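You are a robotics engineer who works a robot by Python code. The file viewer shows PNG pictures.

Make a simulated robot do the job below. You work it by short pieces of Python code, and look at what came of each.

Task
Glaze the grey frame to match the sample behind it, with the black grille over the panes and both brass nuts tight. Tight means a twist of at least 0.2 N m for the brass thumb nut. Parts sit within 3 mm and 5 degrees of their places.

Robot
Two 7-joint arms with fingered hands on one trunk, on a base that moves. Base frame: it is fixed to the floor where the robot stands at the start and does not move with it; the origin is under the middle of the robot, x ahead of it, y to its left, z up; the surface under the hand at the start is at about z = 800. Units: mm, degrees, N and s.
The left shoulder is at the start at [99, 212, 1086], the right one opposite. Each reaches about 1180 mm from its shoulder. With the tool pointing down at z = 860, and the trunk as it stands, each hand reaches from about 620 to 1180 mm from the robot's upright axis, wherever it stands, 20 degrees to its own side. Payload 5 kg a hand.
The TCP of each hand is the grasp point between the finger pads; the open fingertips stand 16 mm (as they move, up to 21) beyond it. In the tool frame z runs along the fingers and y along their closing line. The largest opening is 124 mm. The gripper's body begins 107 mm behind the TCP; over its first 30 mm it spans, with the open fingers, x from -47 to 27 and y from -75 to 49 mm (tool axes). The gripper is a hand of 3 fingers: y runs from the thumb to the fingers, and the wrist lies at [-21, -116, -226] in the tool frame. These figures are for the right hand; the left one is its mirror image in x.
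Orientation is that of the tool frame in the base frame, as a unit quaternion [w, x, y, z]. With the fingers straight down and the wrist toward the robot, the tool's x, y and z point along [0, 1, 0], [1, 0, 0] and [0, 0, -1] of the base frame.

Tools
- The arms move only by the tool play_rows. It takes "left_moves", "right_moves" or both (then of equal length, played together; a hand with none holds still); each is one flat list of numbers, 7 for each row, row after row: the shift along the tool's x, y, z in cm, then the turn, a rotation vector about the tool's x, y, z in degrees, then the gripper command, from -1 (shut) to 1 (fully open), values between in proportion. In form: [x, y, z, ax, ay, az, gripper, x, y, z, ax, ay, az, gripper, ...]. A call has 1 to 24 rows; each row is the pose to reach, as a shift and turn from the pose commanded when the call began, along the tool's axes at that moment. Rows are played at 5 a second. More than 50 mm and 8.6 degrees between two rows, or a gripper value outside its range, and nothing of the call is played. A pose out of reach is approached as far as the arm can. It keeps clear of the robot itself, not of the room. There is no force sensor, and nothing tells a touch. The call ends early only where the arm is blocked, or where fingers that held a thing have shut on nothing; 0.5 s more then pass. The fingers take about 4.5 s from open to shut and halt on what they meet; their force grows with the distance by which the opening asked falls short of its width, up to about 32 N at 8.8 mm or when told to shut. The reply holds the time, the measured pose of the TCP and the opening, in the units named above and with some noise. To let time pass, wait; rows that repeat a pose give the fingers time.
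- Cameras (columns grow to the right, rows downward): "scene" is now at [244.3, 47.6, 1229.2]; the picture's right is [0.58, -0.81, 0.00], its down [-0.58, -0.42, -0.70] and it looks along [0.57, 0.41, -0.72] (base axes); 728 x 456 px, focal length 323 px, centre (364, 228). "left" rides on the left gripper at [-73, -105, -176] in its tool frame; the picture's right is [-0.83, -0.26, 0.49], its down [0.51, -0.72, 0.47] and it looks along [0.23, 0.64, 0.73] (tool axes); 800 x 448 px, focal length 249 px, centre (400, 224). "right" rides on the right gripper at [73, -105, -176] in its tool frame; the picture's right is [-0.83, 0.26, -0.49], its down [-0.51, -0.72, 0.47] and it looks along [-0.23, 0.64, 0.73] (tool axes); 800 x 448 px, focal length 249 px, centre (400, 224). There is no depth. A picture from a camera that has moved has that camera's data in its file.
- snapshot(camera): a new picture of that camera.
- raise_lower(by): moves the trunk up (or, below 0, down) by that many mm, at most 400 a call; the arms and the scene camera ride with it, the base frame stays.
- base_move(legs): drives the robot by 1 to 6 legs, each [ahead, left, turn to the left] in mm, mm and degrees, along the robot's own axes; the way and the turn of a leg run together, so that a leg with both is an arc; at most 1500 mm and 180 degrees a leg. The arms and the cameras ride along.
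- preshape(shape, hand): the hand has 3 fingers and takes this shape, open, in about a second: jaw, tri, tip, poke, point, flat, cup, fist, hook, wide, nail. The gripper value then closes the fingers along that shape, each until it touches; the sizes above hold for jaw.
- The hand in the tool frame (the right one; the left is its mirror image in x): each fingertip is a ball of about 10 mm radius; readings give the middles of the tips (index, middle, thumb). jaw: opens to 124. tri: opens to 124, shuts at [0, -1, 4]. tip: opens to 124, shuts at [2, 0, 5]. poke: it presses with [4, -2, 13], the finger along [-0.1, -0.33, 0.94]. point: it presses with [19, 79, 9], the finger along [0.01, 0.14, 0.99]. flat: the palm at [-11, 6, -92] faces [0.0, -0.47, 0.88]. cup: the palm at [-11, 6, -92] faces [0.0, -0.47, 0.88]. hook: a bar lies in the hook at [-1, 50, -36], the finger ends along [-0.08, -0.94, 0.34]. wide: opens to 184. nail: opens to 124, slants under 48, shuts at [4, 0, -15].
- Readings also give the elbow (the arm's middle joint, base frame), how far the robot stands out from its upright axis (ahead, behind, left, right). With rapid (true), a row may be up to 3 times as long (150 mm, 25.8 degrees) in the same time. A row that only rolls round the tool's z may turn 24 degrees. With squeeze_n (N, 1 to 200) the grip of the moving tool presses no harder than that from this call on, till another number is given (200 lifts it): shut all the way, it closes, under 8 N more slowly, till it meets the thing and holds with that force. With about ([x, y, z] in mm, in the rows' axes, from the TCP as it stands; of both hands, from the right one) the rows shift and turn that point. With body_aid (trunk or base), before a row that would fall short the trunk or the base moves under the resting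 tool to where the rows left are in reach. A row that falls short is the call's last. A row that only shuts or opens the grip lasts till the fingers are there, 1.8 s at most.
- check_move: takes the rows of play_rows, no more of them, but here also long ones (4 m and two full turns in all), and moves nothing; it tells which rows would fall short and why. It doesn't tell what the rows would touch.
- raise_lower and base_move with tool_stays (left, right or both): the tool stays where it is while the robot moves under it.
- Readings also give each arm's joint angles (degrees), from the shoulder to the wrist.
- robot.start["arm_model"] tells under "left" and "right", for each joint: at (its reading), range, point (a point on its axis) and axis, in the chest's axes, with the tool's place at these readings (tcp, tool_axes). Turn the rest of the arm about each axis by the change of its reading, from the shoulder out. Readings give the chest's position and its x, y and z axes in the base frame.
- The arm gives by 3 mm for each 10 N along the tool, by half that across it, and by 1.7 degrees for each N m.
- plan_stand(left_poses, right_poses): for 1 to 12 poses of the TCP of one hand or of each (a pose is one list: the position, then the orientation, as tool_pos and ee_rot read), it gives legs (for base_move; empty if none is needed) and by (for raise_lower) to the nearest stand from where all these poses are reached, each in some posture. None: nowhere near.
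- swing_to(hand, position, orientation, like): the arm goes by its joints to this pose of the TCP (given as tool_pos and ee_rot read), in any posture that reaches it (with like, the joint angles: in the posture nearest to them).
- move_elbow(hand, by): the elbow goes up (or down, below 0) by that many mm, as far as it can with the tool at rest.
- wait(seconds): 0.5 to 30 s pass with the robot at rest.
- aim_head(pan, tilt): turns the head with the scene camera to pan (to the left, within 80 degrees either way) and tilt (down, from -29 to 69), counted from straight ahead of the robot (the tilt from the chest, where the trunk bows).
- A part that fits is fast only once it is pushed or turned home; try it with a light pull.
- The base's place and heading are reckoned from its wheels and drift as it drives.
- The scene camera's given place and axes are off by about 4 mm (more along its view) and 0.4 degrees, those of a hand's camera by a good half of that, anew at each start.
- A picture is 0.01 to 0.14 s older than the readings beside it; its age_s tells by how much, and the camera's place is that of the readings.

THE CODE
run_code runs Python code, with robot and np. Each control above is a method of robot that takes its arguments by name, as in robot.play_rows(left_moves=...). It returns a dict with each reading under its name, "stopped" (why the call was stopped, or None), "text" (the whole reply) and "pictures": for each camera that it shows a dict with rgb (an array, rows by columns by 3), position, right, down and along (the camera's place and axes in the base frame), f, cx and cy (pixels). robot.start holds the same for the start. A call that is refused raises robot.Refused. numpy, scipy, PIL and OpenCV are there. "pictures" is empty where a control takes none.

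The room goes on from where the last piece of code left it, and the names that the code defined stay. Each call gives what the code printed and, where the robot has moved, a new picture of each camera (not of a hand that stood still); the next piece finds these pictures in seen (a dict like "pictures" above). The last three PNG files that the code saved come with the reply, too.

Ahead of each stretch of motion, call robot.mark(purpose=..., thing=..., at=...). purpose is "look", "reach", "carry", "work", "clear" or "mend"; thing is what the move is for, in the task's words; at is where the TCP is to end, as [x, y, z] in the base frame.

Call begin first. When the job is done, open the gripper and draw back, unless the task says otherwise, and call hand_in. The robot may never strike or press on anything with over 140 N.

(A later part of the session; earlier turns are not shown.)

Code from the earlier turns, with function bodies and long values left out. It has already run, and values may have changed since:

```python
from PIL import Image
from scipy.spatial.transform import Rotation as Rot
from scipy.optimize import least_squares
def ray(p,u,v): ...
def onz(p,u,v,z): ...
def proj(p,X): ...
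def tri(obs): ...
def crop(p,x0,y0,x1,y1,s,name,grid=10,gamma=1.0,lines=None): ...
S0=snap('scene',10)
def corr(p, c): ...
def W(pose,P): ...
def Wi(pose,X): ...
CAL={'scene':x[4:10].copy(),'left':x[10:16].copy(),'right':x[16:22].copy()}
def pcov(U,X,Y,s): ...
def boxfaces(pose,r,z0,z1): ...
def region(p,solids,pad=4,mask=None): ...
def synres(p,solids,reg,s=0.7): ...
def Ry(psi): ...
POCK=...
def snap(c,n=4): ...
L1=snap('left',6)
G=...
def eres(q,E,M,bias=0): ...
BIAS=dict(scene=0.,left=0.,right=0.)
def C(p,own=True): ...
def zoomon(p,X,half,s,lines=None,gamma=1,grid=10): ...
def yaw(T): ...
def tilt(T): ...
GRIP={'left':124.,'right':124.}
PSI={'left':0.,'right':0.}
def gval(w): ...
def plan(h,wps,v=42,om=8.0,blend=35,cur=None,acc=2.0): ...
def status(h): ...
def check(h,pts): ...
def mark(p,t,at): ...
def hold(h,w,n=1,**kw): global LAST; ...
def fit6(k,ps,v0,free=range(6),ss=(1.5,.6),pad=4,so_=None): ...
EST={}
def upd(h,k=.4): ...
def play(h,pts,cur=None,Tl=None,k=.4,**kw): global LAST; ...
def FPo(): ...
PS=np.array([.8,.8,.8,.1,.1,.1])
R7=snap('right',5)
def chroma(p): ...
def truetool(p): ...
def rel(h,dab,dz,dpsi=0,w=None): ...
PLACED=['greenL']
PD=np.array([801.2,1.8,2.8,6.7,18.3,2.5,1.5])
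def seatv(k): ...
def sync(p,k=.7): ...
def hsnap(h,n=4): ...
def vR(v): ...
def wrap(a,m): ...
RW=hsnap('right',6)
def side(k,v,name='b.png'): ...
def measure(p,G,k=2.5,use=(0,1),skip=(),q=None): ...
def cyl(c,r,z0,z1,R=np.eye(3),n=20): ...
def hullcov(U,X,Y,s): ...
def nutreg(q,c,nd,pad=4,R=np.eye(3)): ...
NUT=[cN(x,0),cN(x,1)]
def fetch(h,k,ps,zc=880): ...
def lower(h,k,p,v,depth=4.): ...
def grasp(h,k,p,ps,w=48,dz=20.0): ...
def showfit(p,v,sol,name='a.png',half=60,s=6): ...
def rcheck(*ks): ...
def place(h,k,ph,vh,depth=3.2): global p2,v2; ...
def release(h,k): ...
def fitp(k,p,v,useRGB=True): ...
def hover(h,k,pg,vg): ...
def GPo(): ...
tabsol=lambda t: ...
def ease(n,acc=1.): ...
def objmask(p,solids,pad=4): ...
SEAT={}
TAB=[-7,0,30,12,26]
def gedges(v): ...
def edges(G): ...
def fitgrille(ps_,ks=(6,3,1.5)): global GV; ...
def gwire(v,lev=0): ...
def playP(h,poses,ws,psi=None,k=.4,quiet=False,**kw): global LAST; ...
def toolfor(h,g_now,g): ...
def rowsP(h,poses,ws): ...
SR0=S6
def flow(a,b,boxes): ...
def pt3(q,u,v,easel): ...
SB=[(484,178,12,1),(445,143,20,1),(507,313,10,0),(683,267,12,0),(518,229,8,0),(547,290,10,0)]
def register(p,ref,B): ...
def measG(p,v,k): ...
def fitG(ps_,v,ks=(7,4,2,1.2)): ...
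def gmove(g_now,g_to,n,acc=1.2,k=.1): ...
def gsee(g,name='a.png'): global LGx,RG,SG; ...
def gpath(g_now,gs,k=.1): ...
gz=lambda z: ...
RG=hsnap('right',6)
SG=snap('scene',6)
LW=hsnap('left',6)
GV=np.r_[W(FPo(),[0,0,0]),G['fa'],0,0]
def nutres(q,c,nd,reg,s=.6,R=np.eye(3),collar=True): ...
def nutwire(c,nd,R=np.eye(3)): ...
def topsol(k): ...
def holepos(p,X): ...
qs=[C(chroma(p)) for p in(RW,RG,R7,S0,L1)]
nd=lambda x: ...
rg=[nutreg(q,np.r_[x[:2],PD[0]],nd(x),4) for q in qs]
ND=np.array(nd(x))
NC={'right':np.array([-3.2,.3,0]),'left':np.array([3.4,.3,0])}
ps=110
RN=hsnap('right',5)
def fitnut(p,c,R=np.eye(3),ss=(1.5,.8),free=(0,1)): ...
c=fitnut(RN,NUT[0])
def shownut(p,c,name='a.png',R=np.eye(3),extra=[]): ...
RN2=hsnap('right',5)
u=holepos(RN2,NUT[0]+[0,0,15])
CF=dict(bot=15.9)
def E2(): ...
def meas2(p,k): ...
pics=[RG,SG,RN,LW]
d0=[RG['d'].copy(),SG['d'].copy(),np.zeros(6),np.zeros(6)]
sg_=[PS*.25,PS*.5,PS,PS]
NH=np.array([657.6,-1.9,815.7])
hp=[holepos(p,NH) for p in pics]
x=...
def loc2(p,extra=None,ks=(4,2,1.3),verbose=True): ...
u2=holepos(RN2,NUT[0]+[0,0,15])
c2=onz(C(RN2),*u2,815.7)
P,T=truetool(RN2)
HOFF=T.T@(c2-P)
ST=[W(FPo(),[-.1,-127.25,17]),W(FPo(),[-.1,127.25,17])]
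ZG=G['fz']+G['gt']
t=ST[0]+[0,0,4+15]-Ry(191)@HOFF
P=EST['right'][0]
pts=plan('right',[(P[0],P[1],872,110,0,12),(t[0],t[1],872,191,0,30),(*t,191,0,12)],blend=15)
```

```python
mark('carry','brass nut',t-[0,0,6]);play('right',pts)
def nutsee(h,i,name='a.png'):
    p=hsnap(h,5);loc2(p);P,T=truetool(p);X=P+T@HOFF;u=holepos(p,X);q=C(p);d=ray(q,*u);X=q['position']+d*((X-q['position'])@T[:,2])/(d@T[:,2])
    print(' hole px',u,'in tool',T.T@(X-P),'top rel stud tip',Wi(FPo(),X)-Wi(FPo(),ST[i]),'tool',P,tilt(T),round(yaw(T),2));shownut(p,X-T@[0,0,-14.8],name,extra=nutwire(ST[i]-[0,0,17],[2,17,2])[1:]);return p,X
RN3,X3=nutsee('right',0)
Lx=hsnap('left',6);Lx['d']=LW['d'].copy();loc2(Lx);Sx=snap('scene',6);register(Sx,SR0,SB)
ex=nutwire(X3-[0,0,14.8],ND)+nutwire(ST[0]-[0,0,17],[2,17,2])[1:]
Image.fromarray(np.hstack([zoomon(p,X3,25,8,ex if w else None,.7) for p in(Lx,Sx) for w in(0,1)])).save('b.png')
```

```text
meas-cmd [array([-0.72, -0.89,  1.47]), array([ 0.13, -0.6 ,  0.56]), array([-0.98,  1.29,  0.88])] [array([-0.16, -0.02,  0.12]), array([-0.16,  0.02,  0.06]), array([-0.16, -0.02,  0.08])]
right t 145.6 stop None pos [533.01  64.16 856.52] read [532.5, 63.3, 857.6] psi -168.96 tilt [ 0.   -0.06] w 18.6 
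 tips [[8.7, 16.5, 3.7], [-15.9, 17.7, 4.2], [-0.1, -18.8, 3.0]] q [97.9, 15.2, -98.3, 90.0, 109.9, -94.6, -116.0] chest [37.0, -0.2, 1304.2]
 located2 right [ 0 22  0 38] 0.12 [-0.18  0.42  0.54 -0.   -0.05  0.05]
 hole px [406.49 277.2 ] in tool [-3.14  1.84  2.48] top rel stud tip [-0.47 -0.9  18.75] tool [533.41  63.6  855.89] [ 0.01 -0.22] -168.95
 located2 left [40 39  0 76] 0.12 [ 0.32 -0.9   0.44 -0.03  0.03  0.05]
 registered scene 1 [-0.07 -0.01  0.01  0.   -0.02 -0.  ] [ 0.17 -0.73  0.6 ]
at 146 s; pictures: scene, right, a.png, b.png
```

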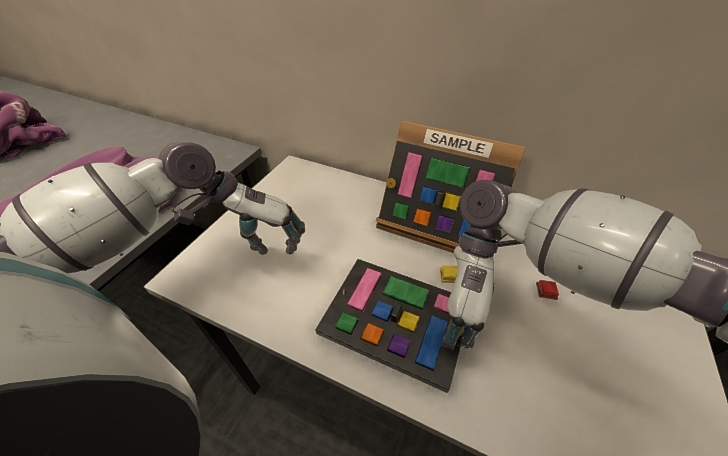

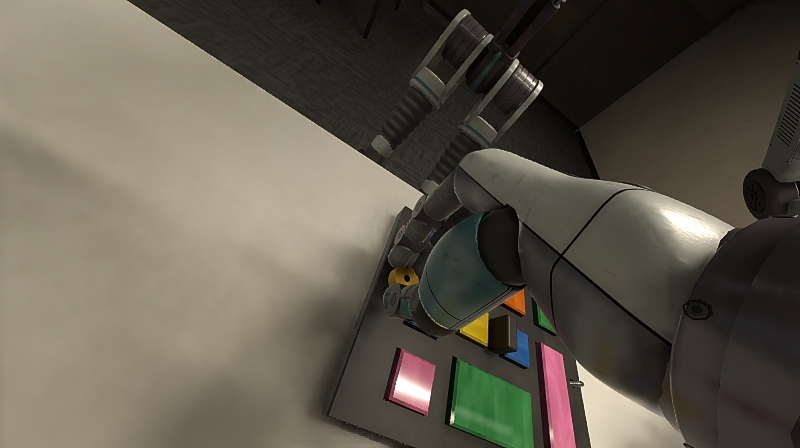

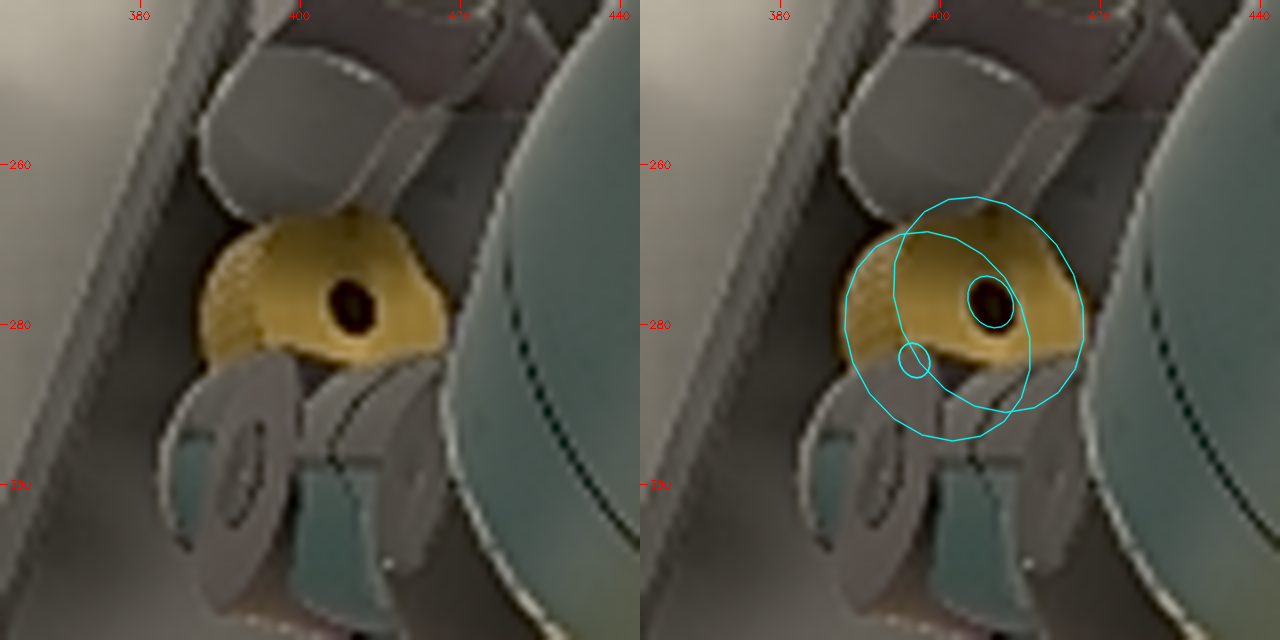

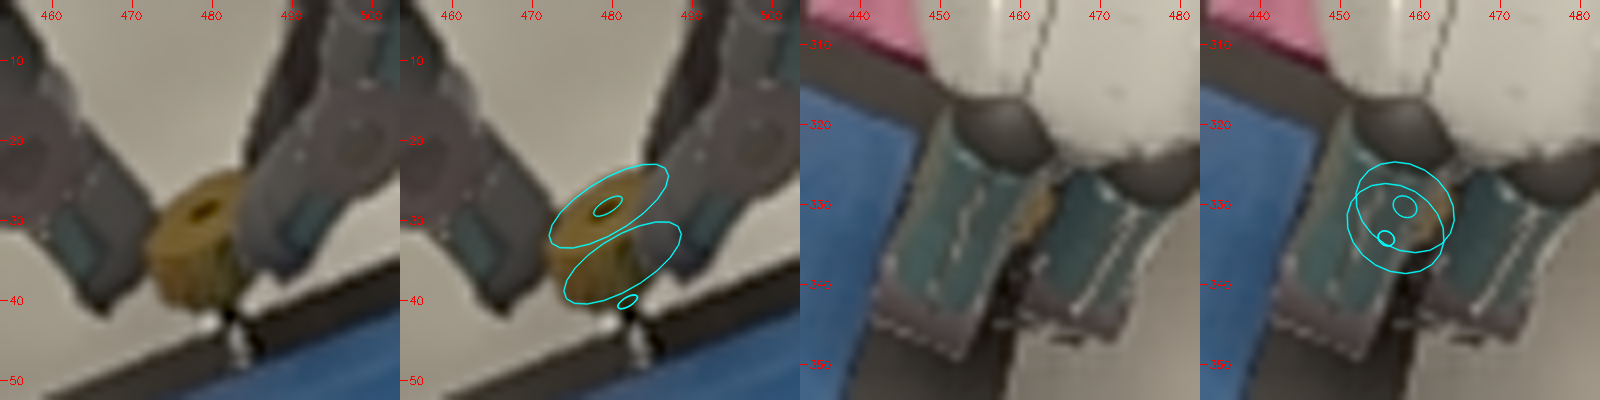

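```python
def tabbox():return [boxfaces(np.r_[GV[:2],GV[2]+G['gt'],GV[3]],TAB[:4],0,TAB[4])]
def othermask(p,k,extra=None):
    m=objmask(p,tabbox(),1)
    for j in PLACED:
        if j!=k:m=m|objmask(p,topsol(j)(SEAT[j]),1)
    if 'mask' in p:m=m|p['mask']
    return m if extra is None else m|extra
for k in PLACED:
    ps_=[]
    for p in(RG,RN,LW,SG):q=chroma(p);q['mask']=othermask(p,k);ps_.append(q)
    v,_=fit6(k,ps_,seatv(k)+[0,0,.3,0,0,0],(0,1,2,3),(.9,),2,topsol(k));SEAT[k]=v;print(k,Wi(FPo(),v[:3])-np.r_[np.array(POCK[k][:2])*G['sc'],0],round(wrap(v[3]-G['fa'],90),2))
def loc3(p,extra=None,verbose=True):
    loc2(p,extra,verbose=False);pc=chroma(p);X=[];U=[];Wt=[];E,_=E2()
    for k in PLACED:
        q=C(pc);sol=topsol(k)(SEAT[k]);full=objmask(p,sol,3)
        if full.sum()<150:continue
        om=othermask(p,k,extra)
        if (full&~om).sum()<max(150,.35*full.sum()):continue
        g=region(q,sol,3,om)
        def sh(o):w=dict(q);w['cx']=q['cx']+o[0];w['cy']=q['cy']+o[1];return w
        r=least_squares(lambda o:synres(sh(o),sol,g,.9),np.zeros(2),loss='soft_l1',f_scale=6);Hs=r.jac.T@r.jac;ev,V=np.linalg.eigh(Hs)
        x=onz(q,g[0].mean(),g[1].mean(),G['fz']+11);X.append(x);U.append(proj(q,x)+r.x);Wt.append(np.diag(np.sqrt(ev/ev[-1]))@V.T)
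    M=p['M2']
    def f(d):
        q=corr(p,CAL[p['cam']]+d);e=eres(q,E,M,BIAS[p['cam']]);z=np.ravel([w@(proj(q,x)-u) for x,u,w in zip(X,U,Wt)])
        return np.r_[np.sign(e)*np.sqrt(np.log1p((e/.33)**2))*.33/1.3,np.sign(z)*np.sqrt(np.log1p((z/.5)**2))*.5/.25,d/PS]
    r=least_squares(f,p['d']);p['d']=r.x
    if verbose:print(' located3',p['cam'],np.bincount(M[:,3].astype(int),minlength=4),len(X),[(proj(C(p),x)-u).round(1).tolist() for x,u in zip(X,U)],p['d'])
loc3(RN3);P,T=truetool(RN3);X3=P+T@HOFF;print(Wi(FPo(),X3)-Wi(FPo(),ST[0]),P,tilt(T),EST['right'][0])
loc3(RN2);c2=onz(C(RN2),*u2,815.7);P2,T2=truetool(RN2);print(T2.T@(c2-P2),HOFF)
loc3(Lx);print(tri([(C(RN3),*u2),(C(Lx),478.9,28.7)]),X3)
Image.fromarray(np.hstack([zoomon(RN3,ST[1],20,10,nutwire(ST[1]-[0,0,17],[2,17,2])[1:],.7),zoomon(Lx,ST[0],20,10,nutwire(X3-[0,0,14.8],ND)+nutwire(ST[0]-[0,0,17],[2,17,2])[1:],.7),zoomon(LW,ST[0],20,10,nutwire(ST[0]-[0,0,17],[2,17,2])[1:],.7)])).save('a.png')
```

```text
greenL [-0.34 -0.96 -5.79] -0.07
purple [-0.08 -0.94 -6.18] 0.04
blueL [-0.51 -1.   -6.31] -0.0
pink [-0.4  -0.29 -5.59] -0.62
yellow [-0.72 -1.53 -5.82] 0.02
blue [-0.69  1.12 -6.2 ] -0.32
orange [-0.49 -0.63 -6.14] 0.1
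pinkL [-0.89  0.17 -5.65] -0.08
green [-0.37  0.29 -5.95] 0.98
 located3 right [ 0 22  0 38] 5 [[0.1, -0.6], [-0.3, 1.3], [-0.2, 0.0], [0.1, 0.6], [0.6, -0.2]] [ 0.1   0.4   0.25  0.05 -0.07 -0.02]
[ 0.02 -0.57 19.16] [533.36  63.64 856.3 ] [-0.01 -0.21] [533.01  64.16 856.52]
 located3 right [16 80 40 36] 8 [[0.0, -0.1], [-0.6, -0.2], [-0.3, -0.1], [0.2, 0.1], [-0.2, 0.1], [0.2, 0.1], [-0.2, -0.0], [-0.1, -0.1]] [-0.54  0.4   0.5  -0.07 -0.05 -0.04]
[-3.41  1.3   2.47] [-3.41  1.3   2.48]
 located3 left [40 39  0 76] 9 [[0.2, -0.2], [0.0, -0.0], [-0.2, 0.2], [0.4, -0.2], [-0.0, 0.1], [0.0, 0.4], [-0.0, -0.1], [0.1, -0.2], [-0.2, -0.0]] [ 0.22 -0.84  0.76 -0.02  0.03  0.07]
(array([531.49,  67.04, 853.34]), [array([-0. ,  0.5]), array([ 0.2, -0.2])]) [531.42  66.73 853.81]
at 146 s; pictures: a.png
```

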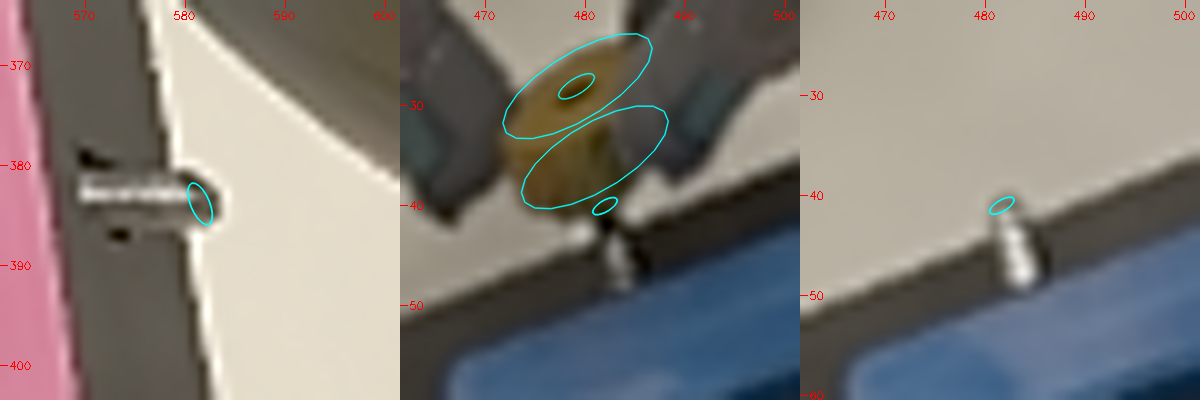

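```python
sync(RN3,1.)
def holepos(p,X):
    q=C(p);u=proj(q,X);g=p['rgb'].mean(-1);el=proj(q,cyl(X,2.85,0,0)[0])-u
    for s in(1.5,.6):
        x0,y0=np.round(u).astype(int);Y,Xx=np.mgrid[y0-7:y0+8,x0-7:x0+8];m=np.hypot(Xx-u[0],Y-u[1])<np.abs(el).max()+2.2;Xx=Xx[m].astype(float);Y=Y[m].astype(float);I=g[Y.astype(int),Xx.astype(int)]
        def f(w):
            o=pcov(el+w,Xx,Y,s);A=np.stack([o,1-o,(1-o)*(Xx-u[0]),(1-o)*(Y-u[1])],1);return A@np.linalg.lstsq(A,I,rcond=None)[0]-I
        u=least_squares(f,u).x
    return u
def nutsee(h,i,name='a.png'):
    p=hsnap(h,5);loc3(p,verbose=False);P,T=truetool(p);X=P+T@HOFF;u=holepos(p,X);q=C(p);d=ray(q,*u);X=q['position']+d*((X-q['position'])@T[:,2])/(d@T[:,2])
    s=(ST[i]-q['position'])[:2]@d[:2]/(d[:2]@d[:2]);Xa=q['position']+s*d
    print(' hole px',u,'in tool',T.T@(X-P),'top rel stud tip',Wi(FPo(),X)-Wi(FPo(),ST[i]),'on-axis top over grille',(Xa[2]-ZG).round(2),'miss',np.linalg.norm((Xa-ST[i])[:2]).round(2),'tool',P,'cmd',EST[h][0],tilt(T),round(yaw(T),2))
    if name:shownut(p,X-[0,0,14.8],name)
    return p,X
def lview(i,name='b.png',X=None):
    p=hsnap('left',6);p['d']=Lx['d'].copy();loc2(p,verbose=False);ex=nutwire(ST[i]-[0,0,12],ND)
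    Image.fromarray(np.hstack([zoomon(p,ST[i]+[0,0,5],25,10,ex if w else None,.7) for w in(0,1)])).save(name);return p
t1=ST[0]+[0,0,17.5]-Ry(191)@HOFF;t2=t1-[0,0,5.2];mark('carry','brass nut',t2)
play('right',plan('right',[(*t1,191,0),(*t2,191,0)],v=2.5,acc=.8,blend=1),k=0)
RN4,X4=nutsee('right',0);lv=lview(0)
```

```text
meas-cmd [array([-0.62,  0.91,  0.17]), array([-0.81,  0.93, -0.74]), array([-1.96,  2.19,  1.  ])] [array([ 0.34, -0.13,  0.03]), array([ 0.53, -0.05,  0.  ]), array([ 0.34, -0.1 ,  0.05])]
right t 146.9 stop None pos [533.22  64.19 849.43] read [532.6, 65.1, 849.6] psi -169.00 tilt [-0. -0.] w 18.6 
 tips [[8.7, 16.5, 3.7], [-15.9, 17.7, 4.2], [-0.1, -18.8, 3.0]] q [98.0, 15.3, -99.0, 90.1, 109.9, -93.5, -116.5] chest [37.4, 0.4, 1303.6]
 hole px [406.58 277.98] in tool [-3.41  1.21  2.48] top rel stud tip [-0.02  0.88 11.44] on-axis top over grille 24.13 miss 0.69 tool [532.94  65.01 848.55] cmd [533.22  64.19 849.43] [0.09 0.5 ] -168.91
at 147 s; pictures: scene, right, a.png, b.png
```

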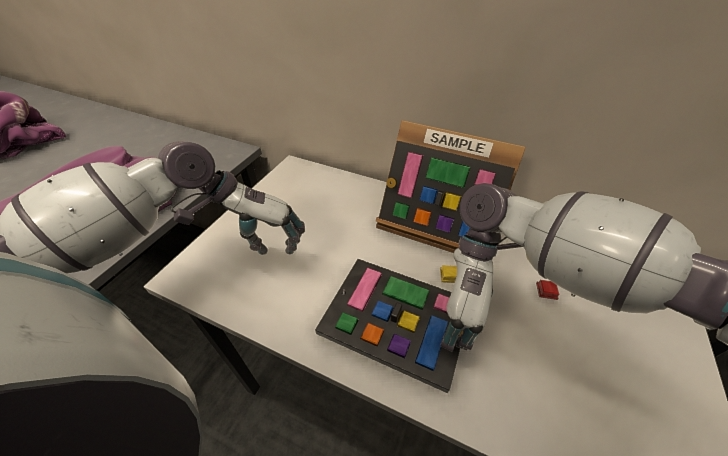

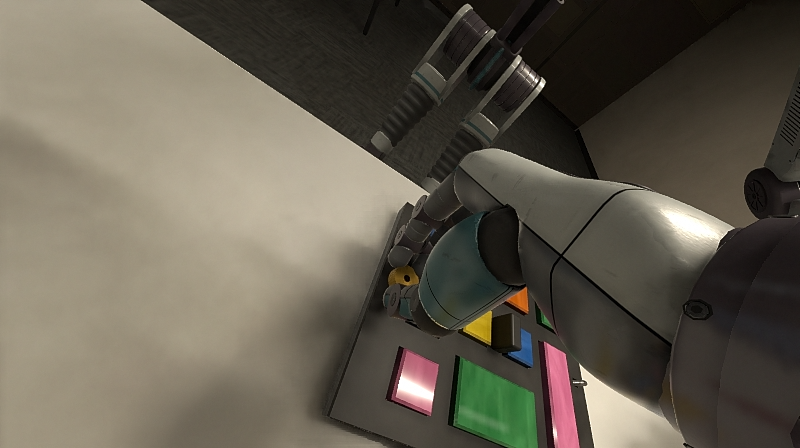

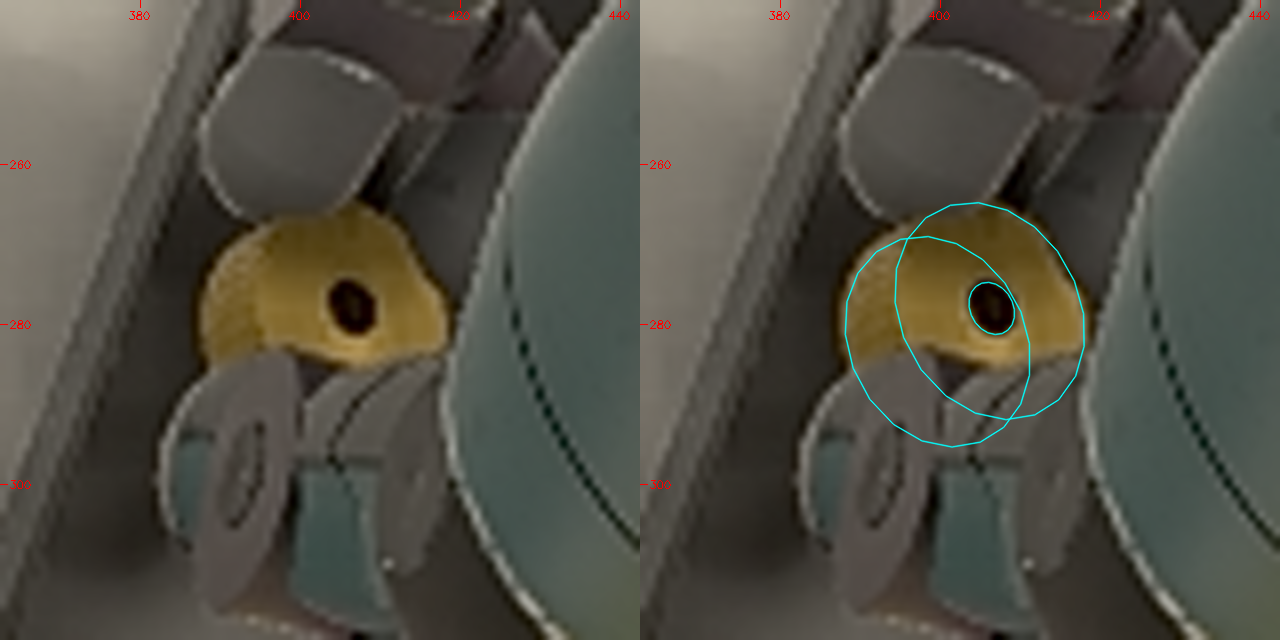

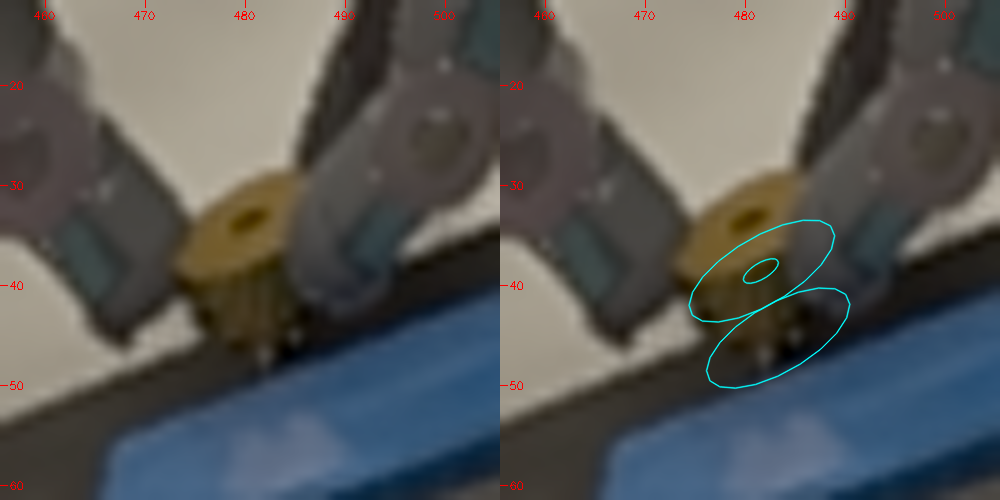

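```python
t=rel('right',[0,-.5],-3.5);mark('carry','brass nut',t)
play('right',plan('right',[t],v=2,acc=.5),k=0)
RN5,X5=nutsee('right',0);lv=lview(0)
```

```text
meas-cmd [array([-0.21,  1.9 ,  1.27]), array([-0.47,  2.04,  1.03]), array([-1.66,  1.99,  1.6 ])] [array([ 0.09, -0.07, -0.13]), array([ 0.26,  0.01, -0.02]), array([ 0.13, -0.08,  0.06])]
right t 147.9 stop None pos [533.31  63.7  845.93] read [533.1, 65.6, 847.2] psi -169.00 tilt [-0. -0.] w 18.8 
 tips [[7.9, 16.4, 3.3], [-14.6, 17.0, 4.2], [2.5, -19.4, 3.0]] q [97.8, 15.2, -99.1, 89.8, 109.7, -93.6, -116.6] chest [37.3, 0.4, 1303.6]
 hole px [406.46 277.98] in tool [-3.31  1.15  2.48] top rel stud tip [0.08 0.4  8.68] on-axis top over grille 20.87 miss 0.37 tool [533.05  64.66 845.8 ] cmd [533.31  63.7  845.93] [0.05 0.14] -168.99
at 148 s; pictures: scene, a.png, b.png
```

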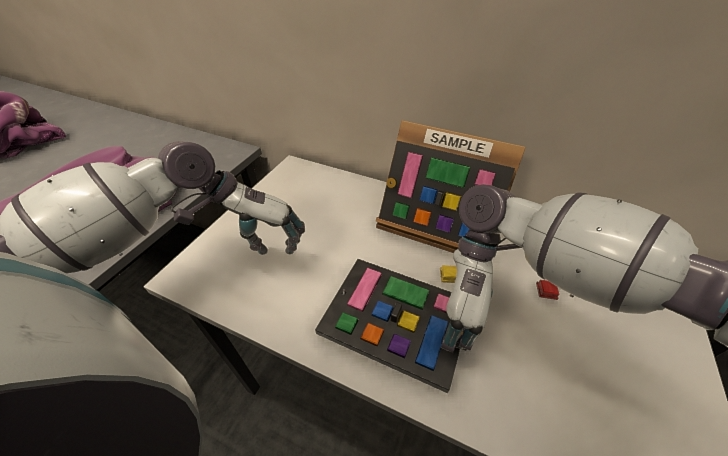

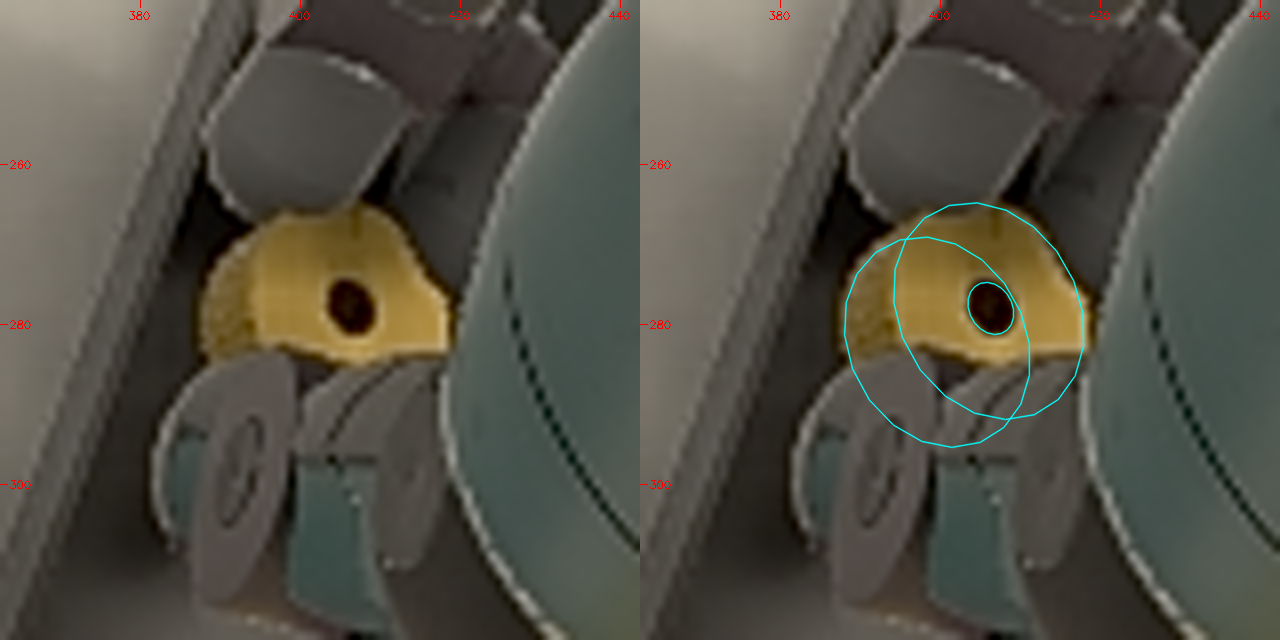

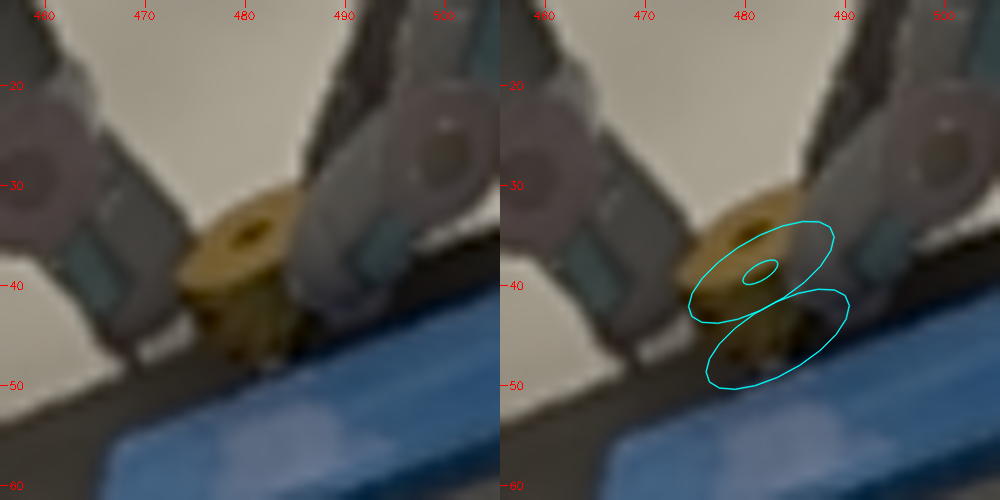

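```python
mark('work','brass nut',EST['right'][0]+[0,0,2]);hold('right',30,1)
RN6,X6=nutsee('right',0);lv=lview(0)
t=ST[0].copy();t[2]=ZG+25
for a in(205,220,235):print(a,robot.check_move(right_moves=rowsP('right',[(t-Ry(b)@[-3.4,1.2,0],Ry(b)) for b in np.linspace(191,a,4)],[30]*4))['text'].split('\n')[0])
print(LAST['text'].split('right_elbow')[1][:120])
```

```text
right t 149.3 stop None pos [533.31  63.7  845.93] read [533.1, 65.9, 846.9] psi -169.00 tilt [-0. -0.] w 30.7 
 tips [[8.2, 23.7, 5.1], [-15.0, 24.1, 3.6], [-0.5, -25.1, 3.7]] q [97.8, 15.2, -99.1, 89.7, 109.7, -93.6, -116.6] chest [37.4, 0.6, 1303.6]
 hole px [406.4  277.72] in tool [-3.19  1.35  2.48] top rel stud tip [-0.01  0.53  8.42] on-axis top over grille 20.81 miss 0.42 tool [533.11  64.93 845.54] cmd [533.31  63.7  845.93] [0.07 0.15] -169.0
205 every row is in reach
220 every row is in reach
235 every row is in reach
: [511.6, -305.4, 1174.3]
right joints allow a turn about the tool's z of: [260.0, -80.0]
trunk travel left (down, up):
at 149 s; pictures: scene, right, a.png, b.png
```

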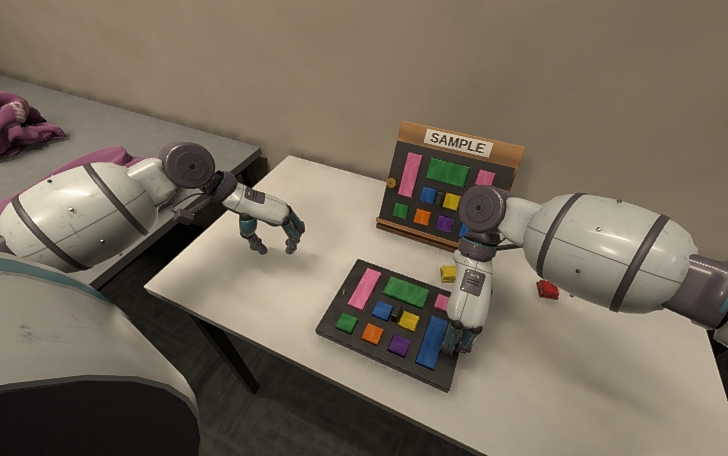

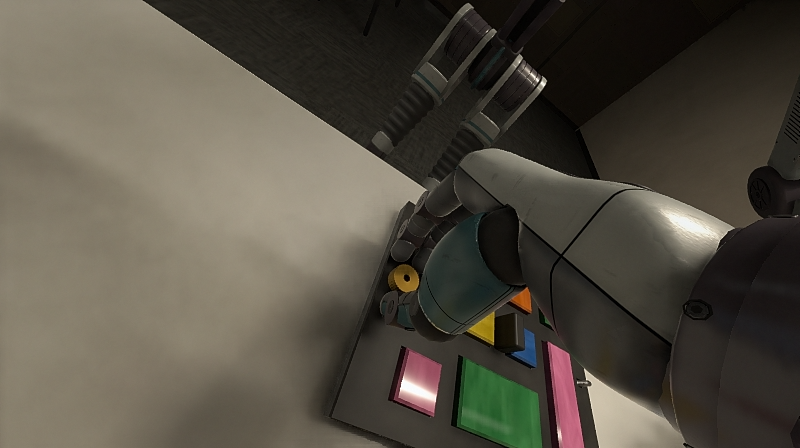

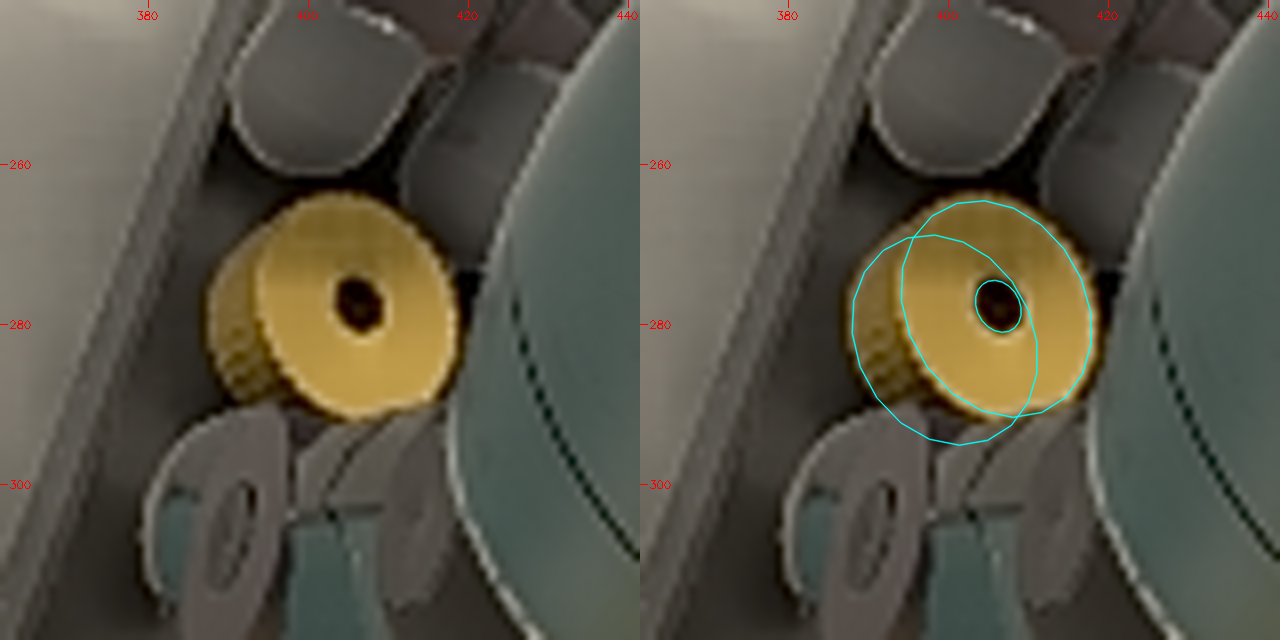

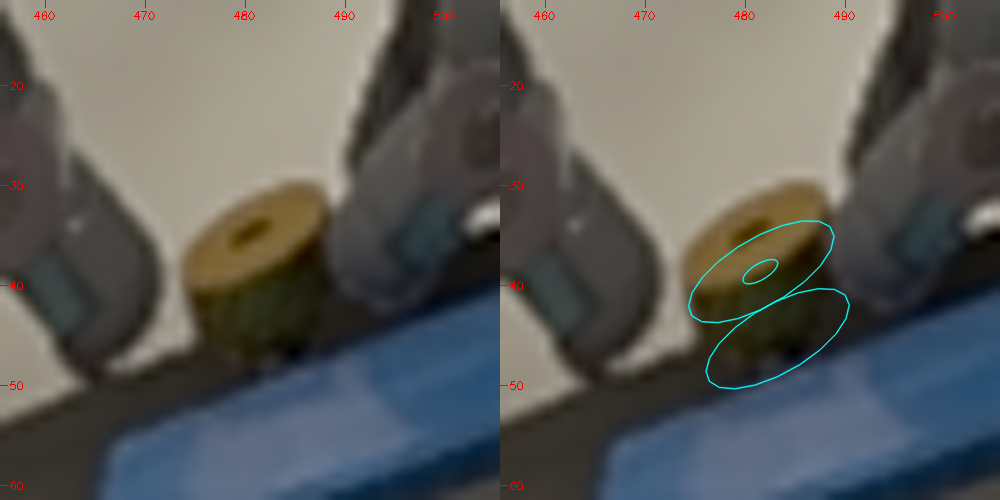

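```python
AX={'right':np.array([-3.3,1.1,0]),'left':np.array([3.4,1.1,0])}
def roll(h,c0,c1,a0,a1,w,step=16,acc=1.5,k=0,**kw):
    """turn about the nut's axis; c0,c1: wanted place of the axis point (at TCP height) early on and at the end"""
    global LAST
    P,T=EST[h];A=P+T@AX[h];n=int(np.ceil(abs(a1-a0)/step+acc));u=ease(n,acc);rows=[]
    for i,t in enumerate(u):
        c=c0+(c1-c0)*t+(A-c0)*max(0,1-(i+1)/2);rows+=list(T.T@(c-A)/10)+[0,0,-(a1-a0)*t,gval(w if np.isscalar(w) else w[0]+(w[1]-w[0])*t)]
    rows=[float(round(a,4)) for a in rows];r=robot.play_rows(**{h+'_moves':rows},about=[float(a) for a in AX[h]],**kw);LAST=r
    T1=T@Rot.from_rotvec([0,0,np.radians(rows[-2])]).as_matrix();EST[h]=(c1-T1@AX[h],T1);PSI[h]=a1;GRIP[h]=w if np.isscalar(w) else w[1]
    upd(h,1 if r['stopped'] else k);status(h);return r
def axp(i,z):return np.r_[ST[i][:2],ZG+z]
EST['right']=(EST['right'][0]+[-.1,.6,-.2],EST['right'][1])
mark('work','brass nut',axp(0,25))
roll('right',axp(0,25.3),axp(0,25.3),191,215,30,12,1)
hold('right',0,1,squeeze_n=8)
p,X=nutsee('right',0,'c.png')
roll('right',axp(0,25.1),axp(0,24.8),215,-25,0,14)
p,X=nutsee('right',0);lv=lview(0)
```

```text
meas-cmd [array([0.02, 0.28, 0.3 ]), array([-0.59,  0.76, -0.06]), array([-0.62,  1.31,  1.63])] [array([ 0.05, -0.15, -0.28]), array([ 0.24, -0.12, -0.26]), array([ 0.19, -0.15, -0.27])]
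right t 150.4 stop None pos [534.08  65.22 848.  ] read [534.1, 65.5, 848.3] psi -145.00 tilt [-0. -0.] w 31.0 
 tips [[8.2, 23.7, 5.1], [-15.0, 24.1, 3.6], [-0.5, -25.1, 3.7]] q [99.8, 11.0, -102.0, 90.1, 104.5, -101.6, -133.5] chest [37.5, 0.4, 1303.3]
right t 152.0 stop None pos [534.08  65.22 848.  ] read [534.2, 65.7, 848.2] psi -145.00 tilt [-0. -0.] w 19.3 
 tips [[9.3, 17.0, 3.9], [-14.9, 17.9, 5.4], [-0.6, -20.2, 3.0]] q [99.8, 11.0, -102.0, 90.1, 104.5, -101.6, -133.5] chest [37.5, 0.6, 1303.3]
 hole px [405.62 278.8 ] in tool [-2.76  0.05  2.48] top rel stud tip [ 1.57 -0.25 11.21] on-axis top over grille 20.98 miss 0.12 tool [534.49  65.09 848.33] cmd [534.08  65.22 848.  ] [0.16 0.27] -145.18
 meas-cmd [array([-1.09,  1.56,  1.4 ]), array([0.72, 0.61, 0.69]), array([-1.74,  2.02,  0.77])] [array([ 0.31, -0.48, -0.16]), array([ 0.36, -0.53, -0.2 ]), array([ 0.44, -0.5 , -0.19])]
right t 156.3 stop None pos [531.69  70.74 847.5 ] read [530.6, 72.3, 848.9] psi -25.00 tilt [-0. -0.] w 17.5 
 tips [[8.5, 16.5, 3.9], [-16.0, 16.1, 4.2], [-0.8, -19.4, 3.4]] q [76.1, 19.8, -86.3, 119.7, 21.4, -114.9, 111.2] chest [36.3, 0.7, 1302.6]
 hole px [405.53 279.09] in tool [-2.75 -0.24  2.48] top rel stud tip [-0.59  1.44 11.25] on-axis top over grille 21.07 miss 0.13 tool [531.8   70.97 848.4 ] cmd [531.69  70.74 847.5 ] [0.44 0.35] -25.17
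at 156 s; pictures: scene, right, c.png, a.png, b.png
```

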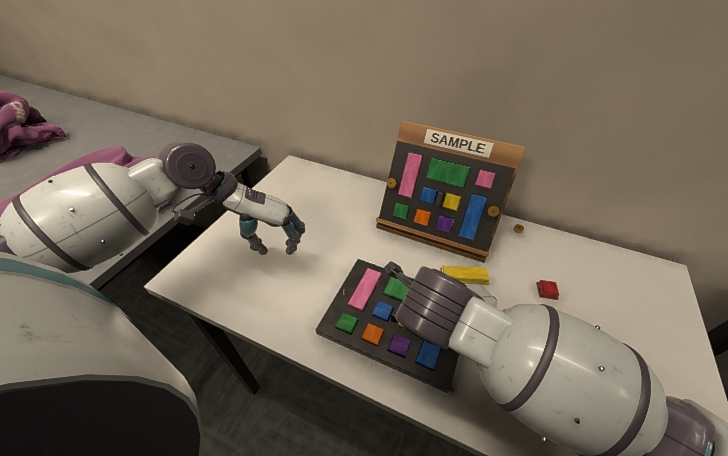

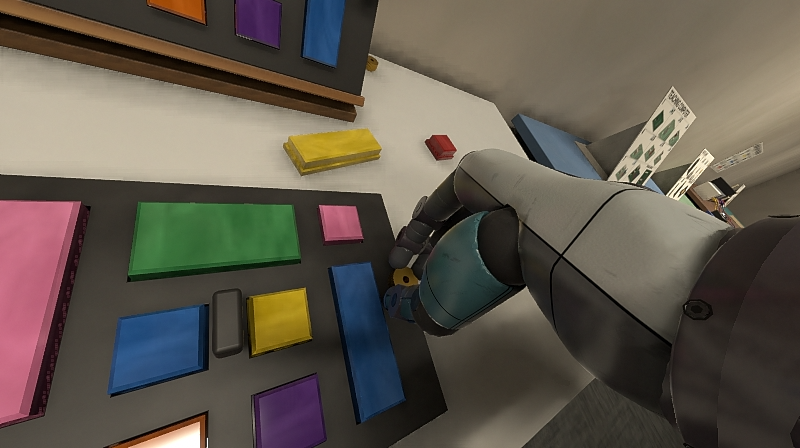

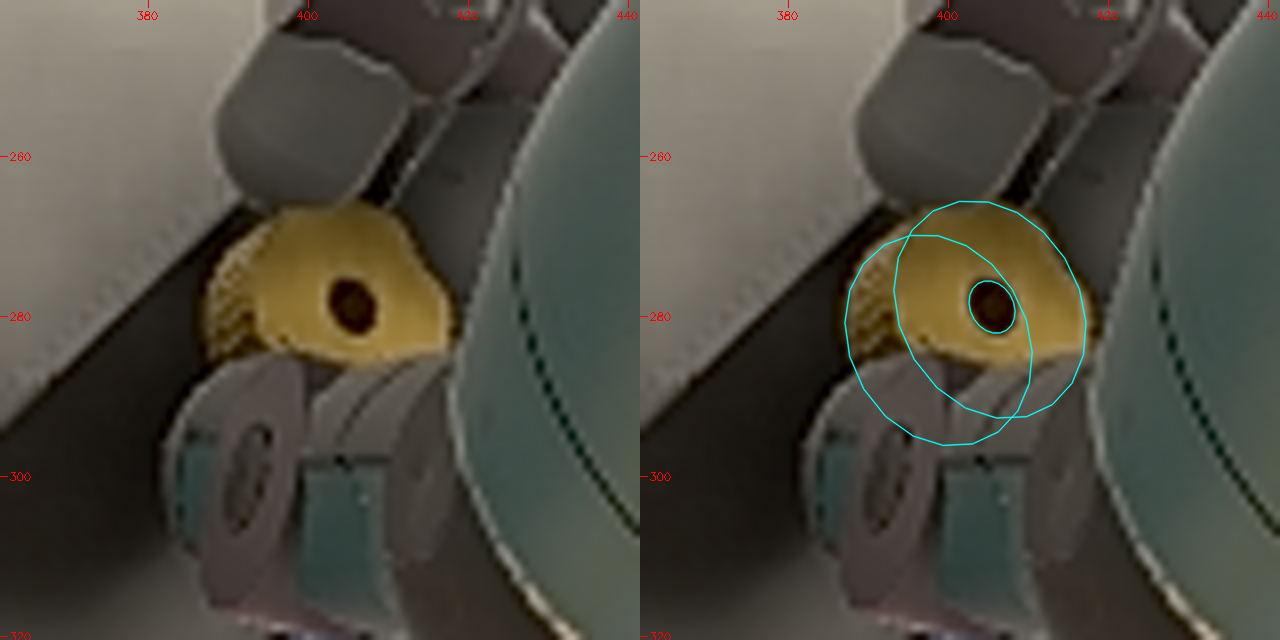

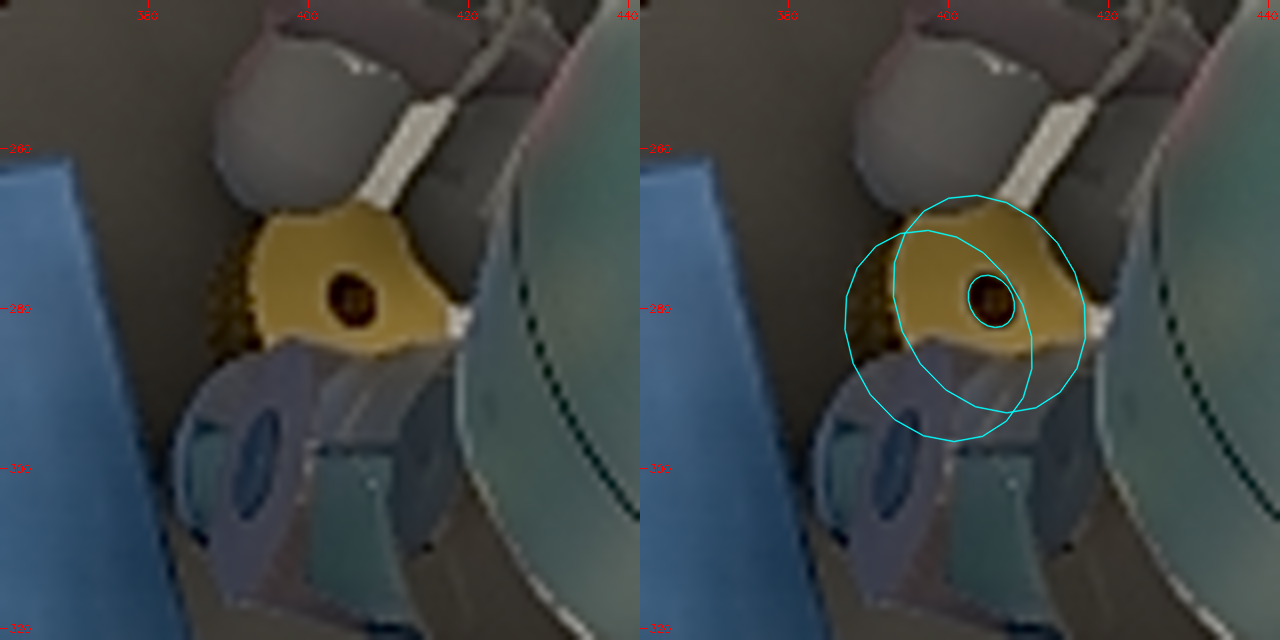

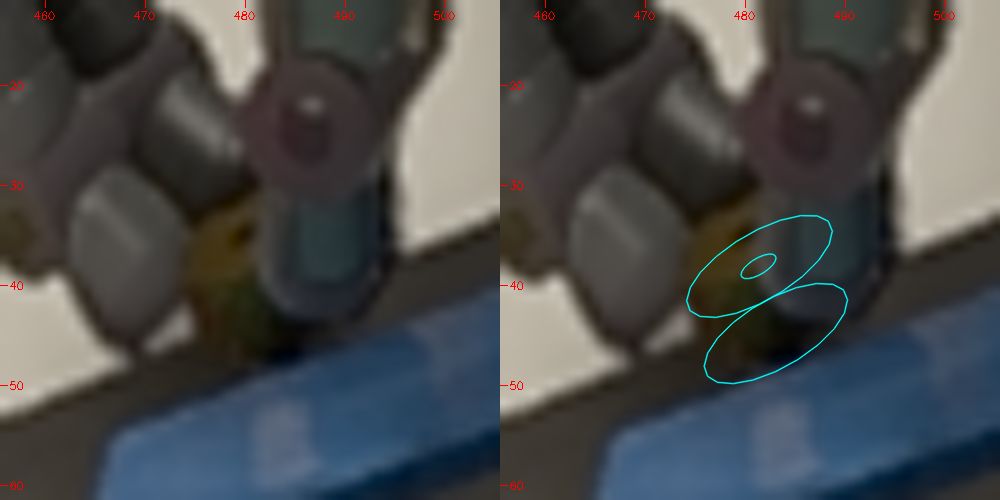

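```python
LREF=None
def lheight(i,name=None):
    p=hsnap('left',8);p['d']=Lx['d'].copy();loc2(p,verbose=False);q=C(p);X=axp(i,NZ[i]);u=holepos(p,X)
    z=least_squares(lambda z:proj(q,axp(i,z[0]))-u,[NZ[i]]).x[0];print(' left cam: hole',u,'height',z.round(2),(proj(q,axp(i,z))-u))
    if name:Image.fromarray(np.hstack([zoomon(p,ST[i]+[0,0,5],25,10,nutwire(axp(i,z-ND[1]),ND) if w else None,.7) for w in(0,1)])).save(name)
    return z
NZ=[20.5,20.8]
hold('right',28,1);p,X=nutsee('right',0,'c.png')
roll('right',axp(0,25.6),axp(0,25.3),-25,215,28,21,2)
p,X=nutsee('right',0);lheight(0,'b.png')
```

```text
right t 157.6 stop None pos [531.69  70.74 847.5 ] read [530.5, 71.2, 848.5] psi -25.00 tilt [-0. -0.] w 27.7 
 tips [[9.6, 22.7, 4.6], [-15.9, 23.6, 4.0], [-1.7, -25.0, 3.9]] q [76.0, 19.9, -86.1, 119.6, 21.6, -115.1, 110.9] chest [36.4, 0.3, 1302.5]
 hole px [407.28 274.17] in tool [-3.07  4.87  2.48] top rel stud tip [ 2.84 -3.41 11.04] on-axis top over grille 28.45 miss 1.62 tool [531.62  69.33 848.17] cmd [531.69  70.74 847.5 ] [0.08 0.13] -25.15
 meas-cmd [array([-0.78,  0.68,  1.7 ]), array([-0.09,  0.58,  0.22]), array([-2.85,  0.3 , -0.44])] [array([ 0.26,  0.25, -0.18]), array([ 0.36,  0.14, -0.19]), array([ 0.28,  0.23, -0.11])]
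right t 161.3 stop None pos [534.08  65.22 848.  ] read [533.3, 65.9, 849.7] psi -145.00 tilt [-0. -0.] w 28.3 
 tips [[8.6, 24.7, 4.6], [-16.6, 24.0, 5.0], [-0.4, -25.3, 3.7]] q [102.8, 10.3, -106.1, 90.1, 107.7, -98.3, -134.8] chest [36.5, 0.2, 1302.3]
 hole px [399.35 276.12] in tool [ 3.5  -0.6   2.48] top rel stud tip [ 4.19 -6.08 11.85] on-axis top over grille 16.36 miss 5.14 tool [534.08  64.64 849.  ] cmd [534.08  65.22 848.  ] [-0.11  0.36] -145.14
 left cam: hole [480.55  35.12] height 20.34 [-0.02  0.01]
at 161 s; pictures: scene, right, c.png, a.png, b.png
```

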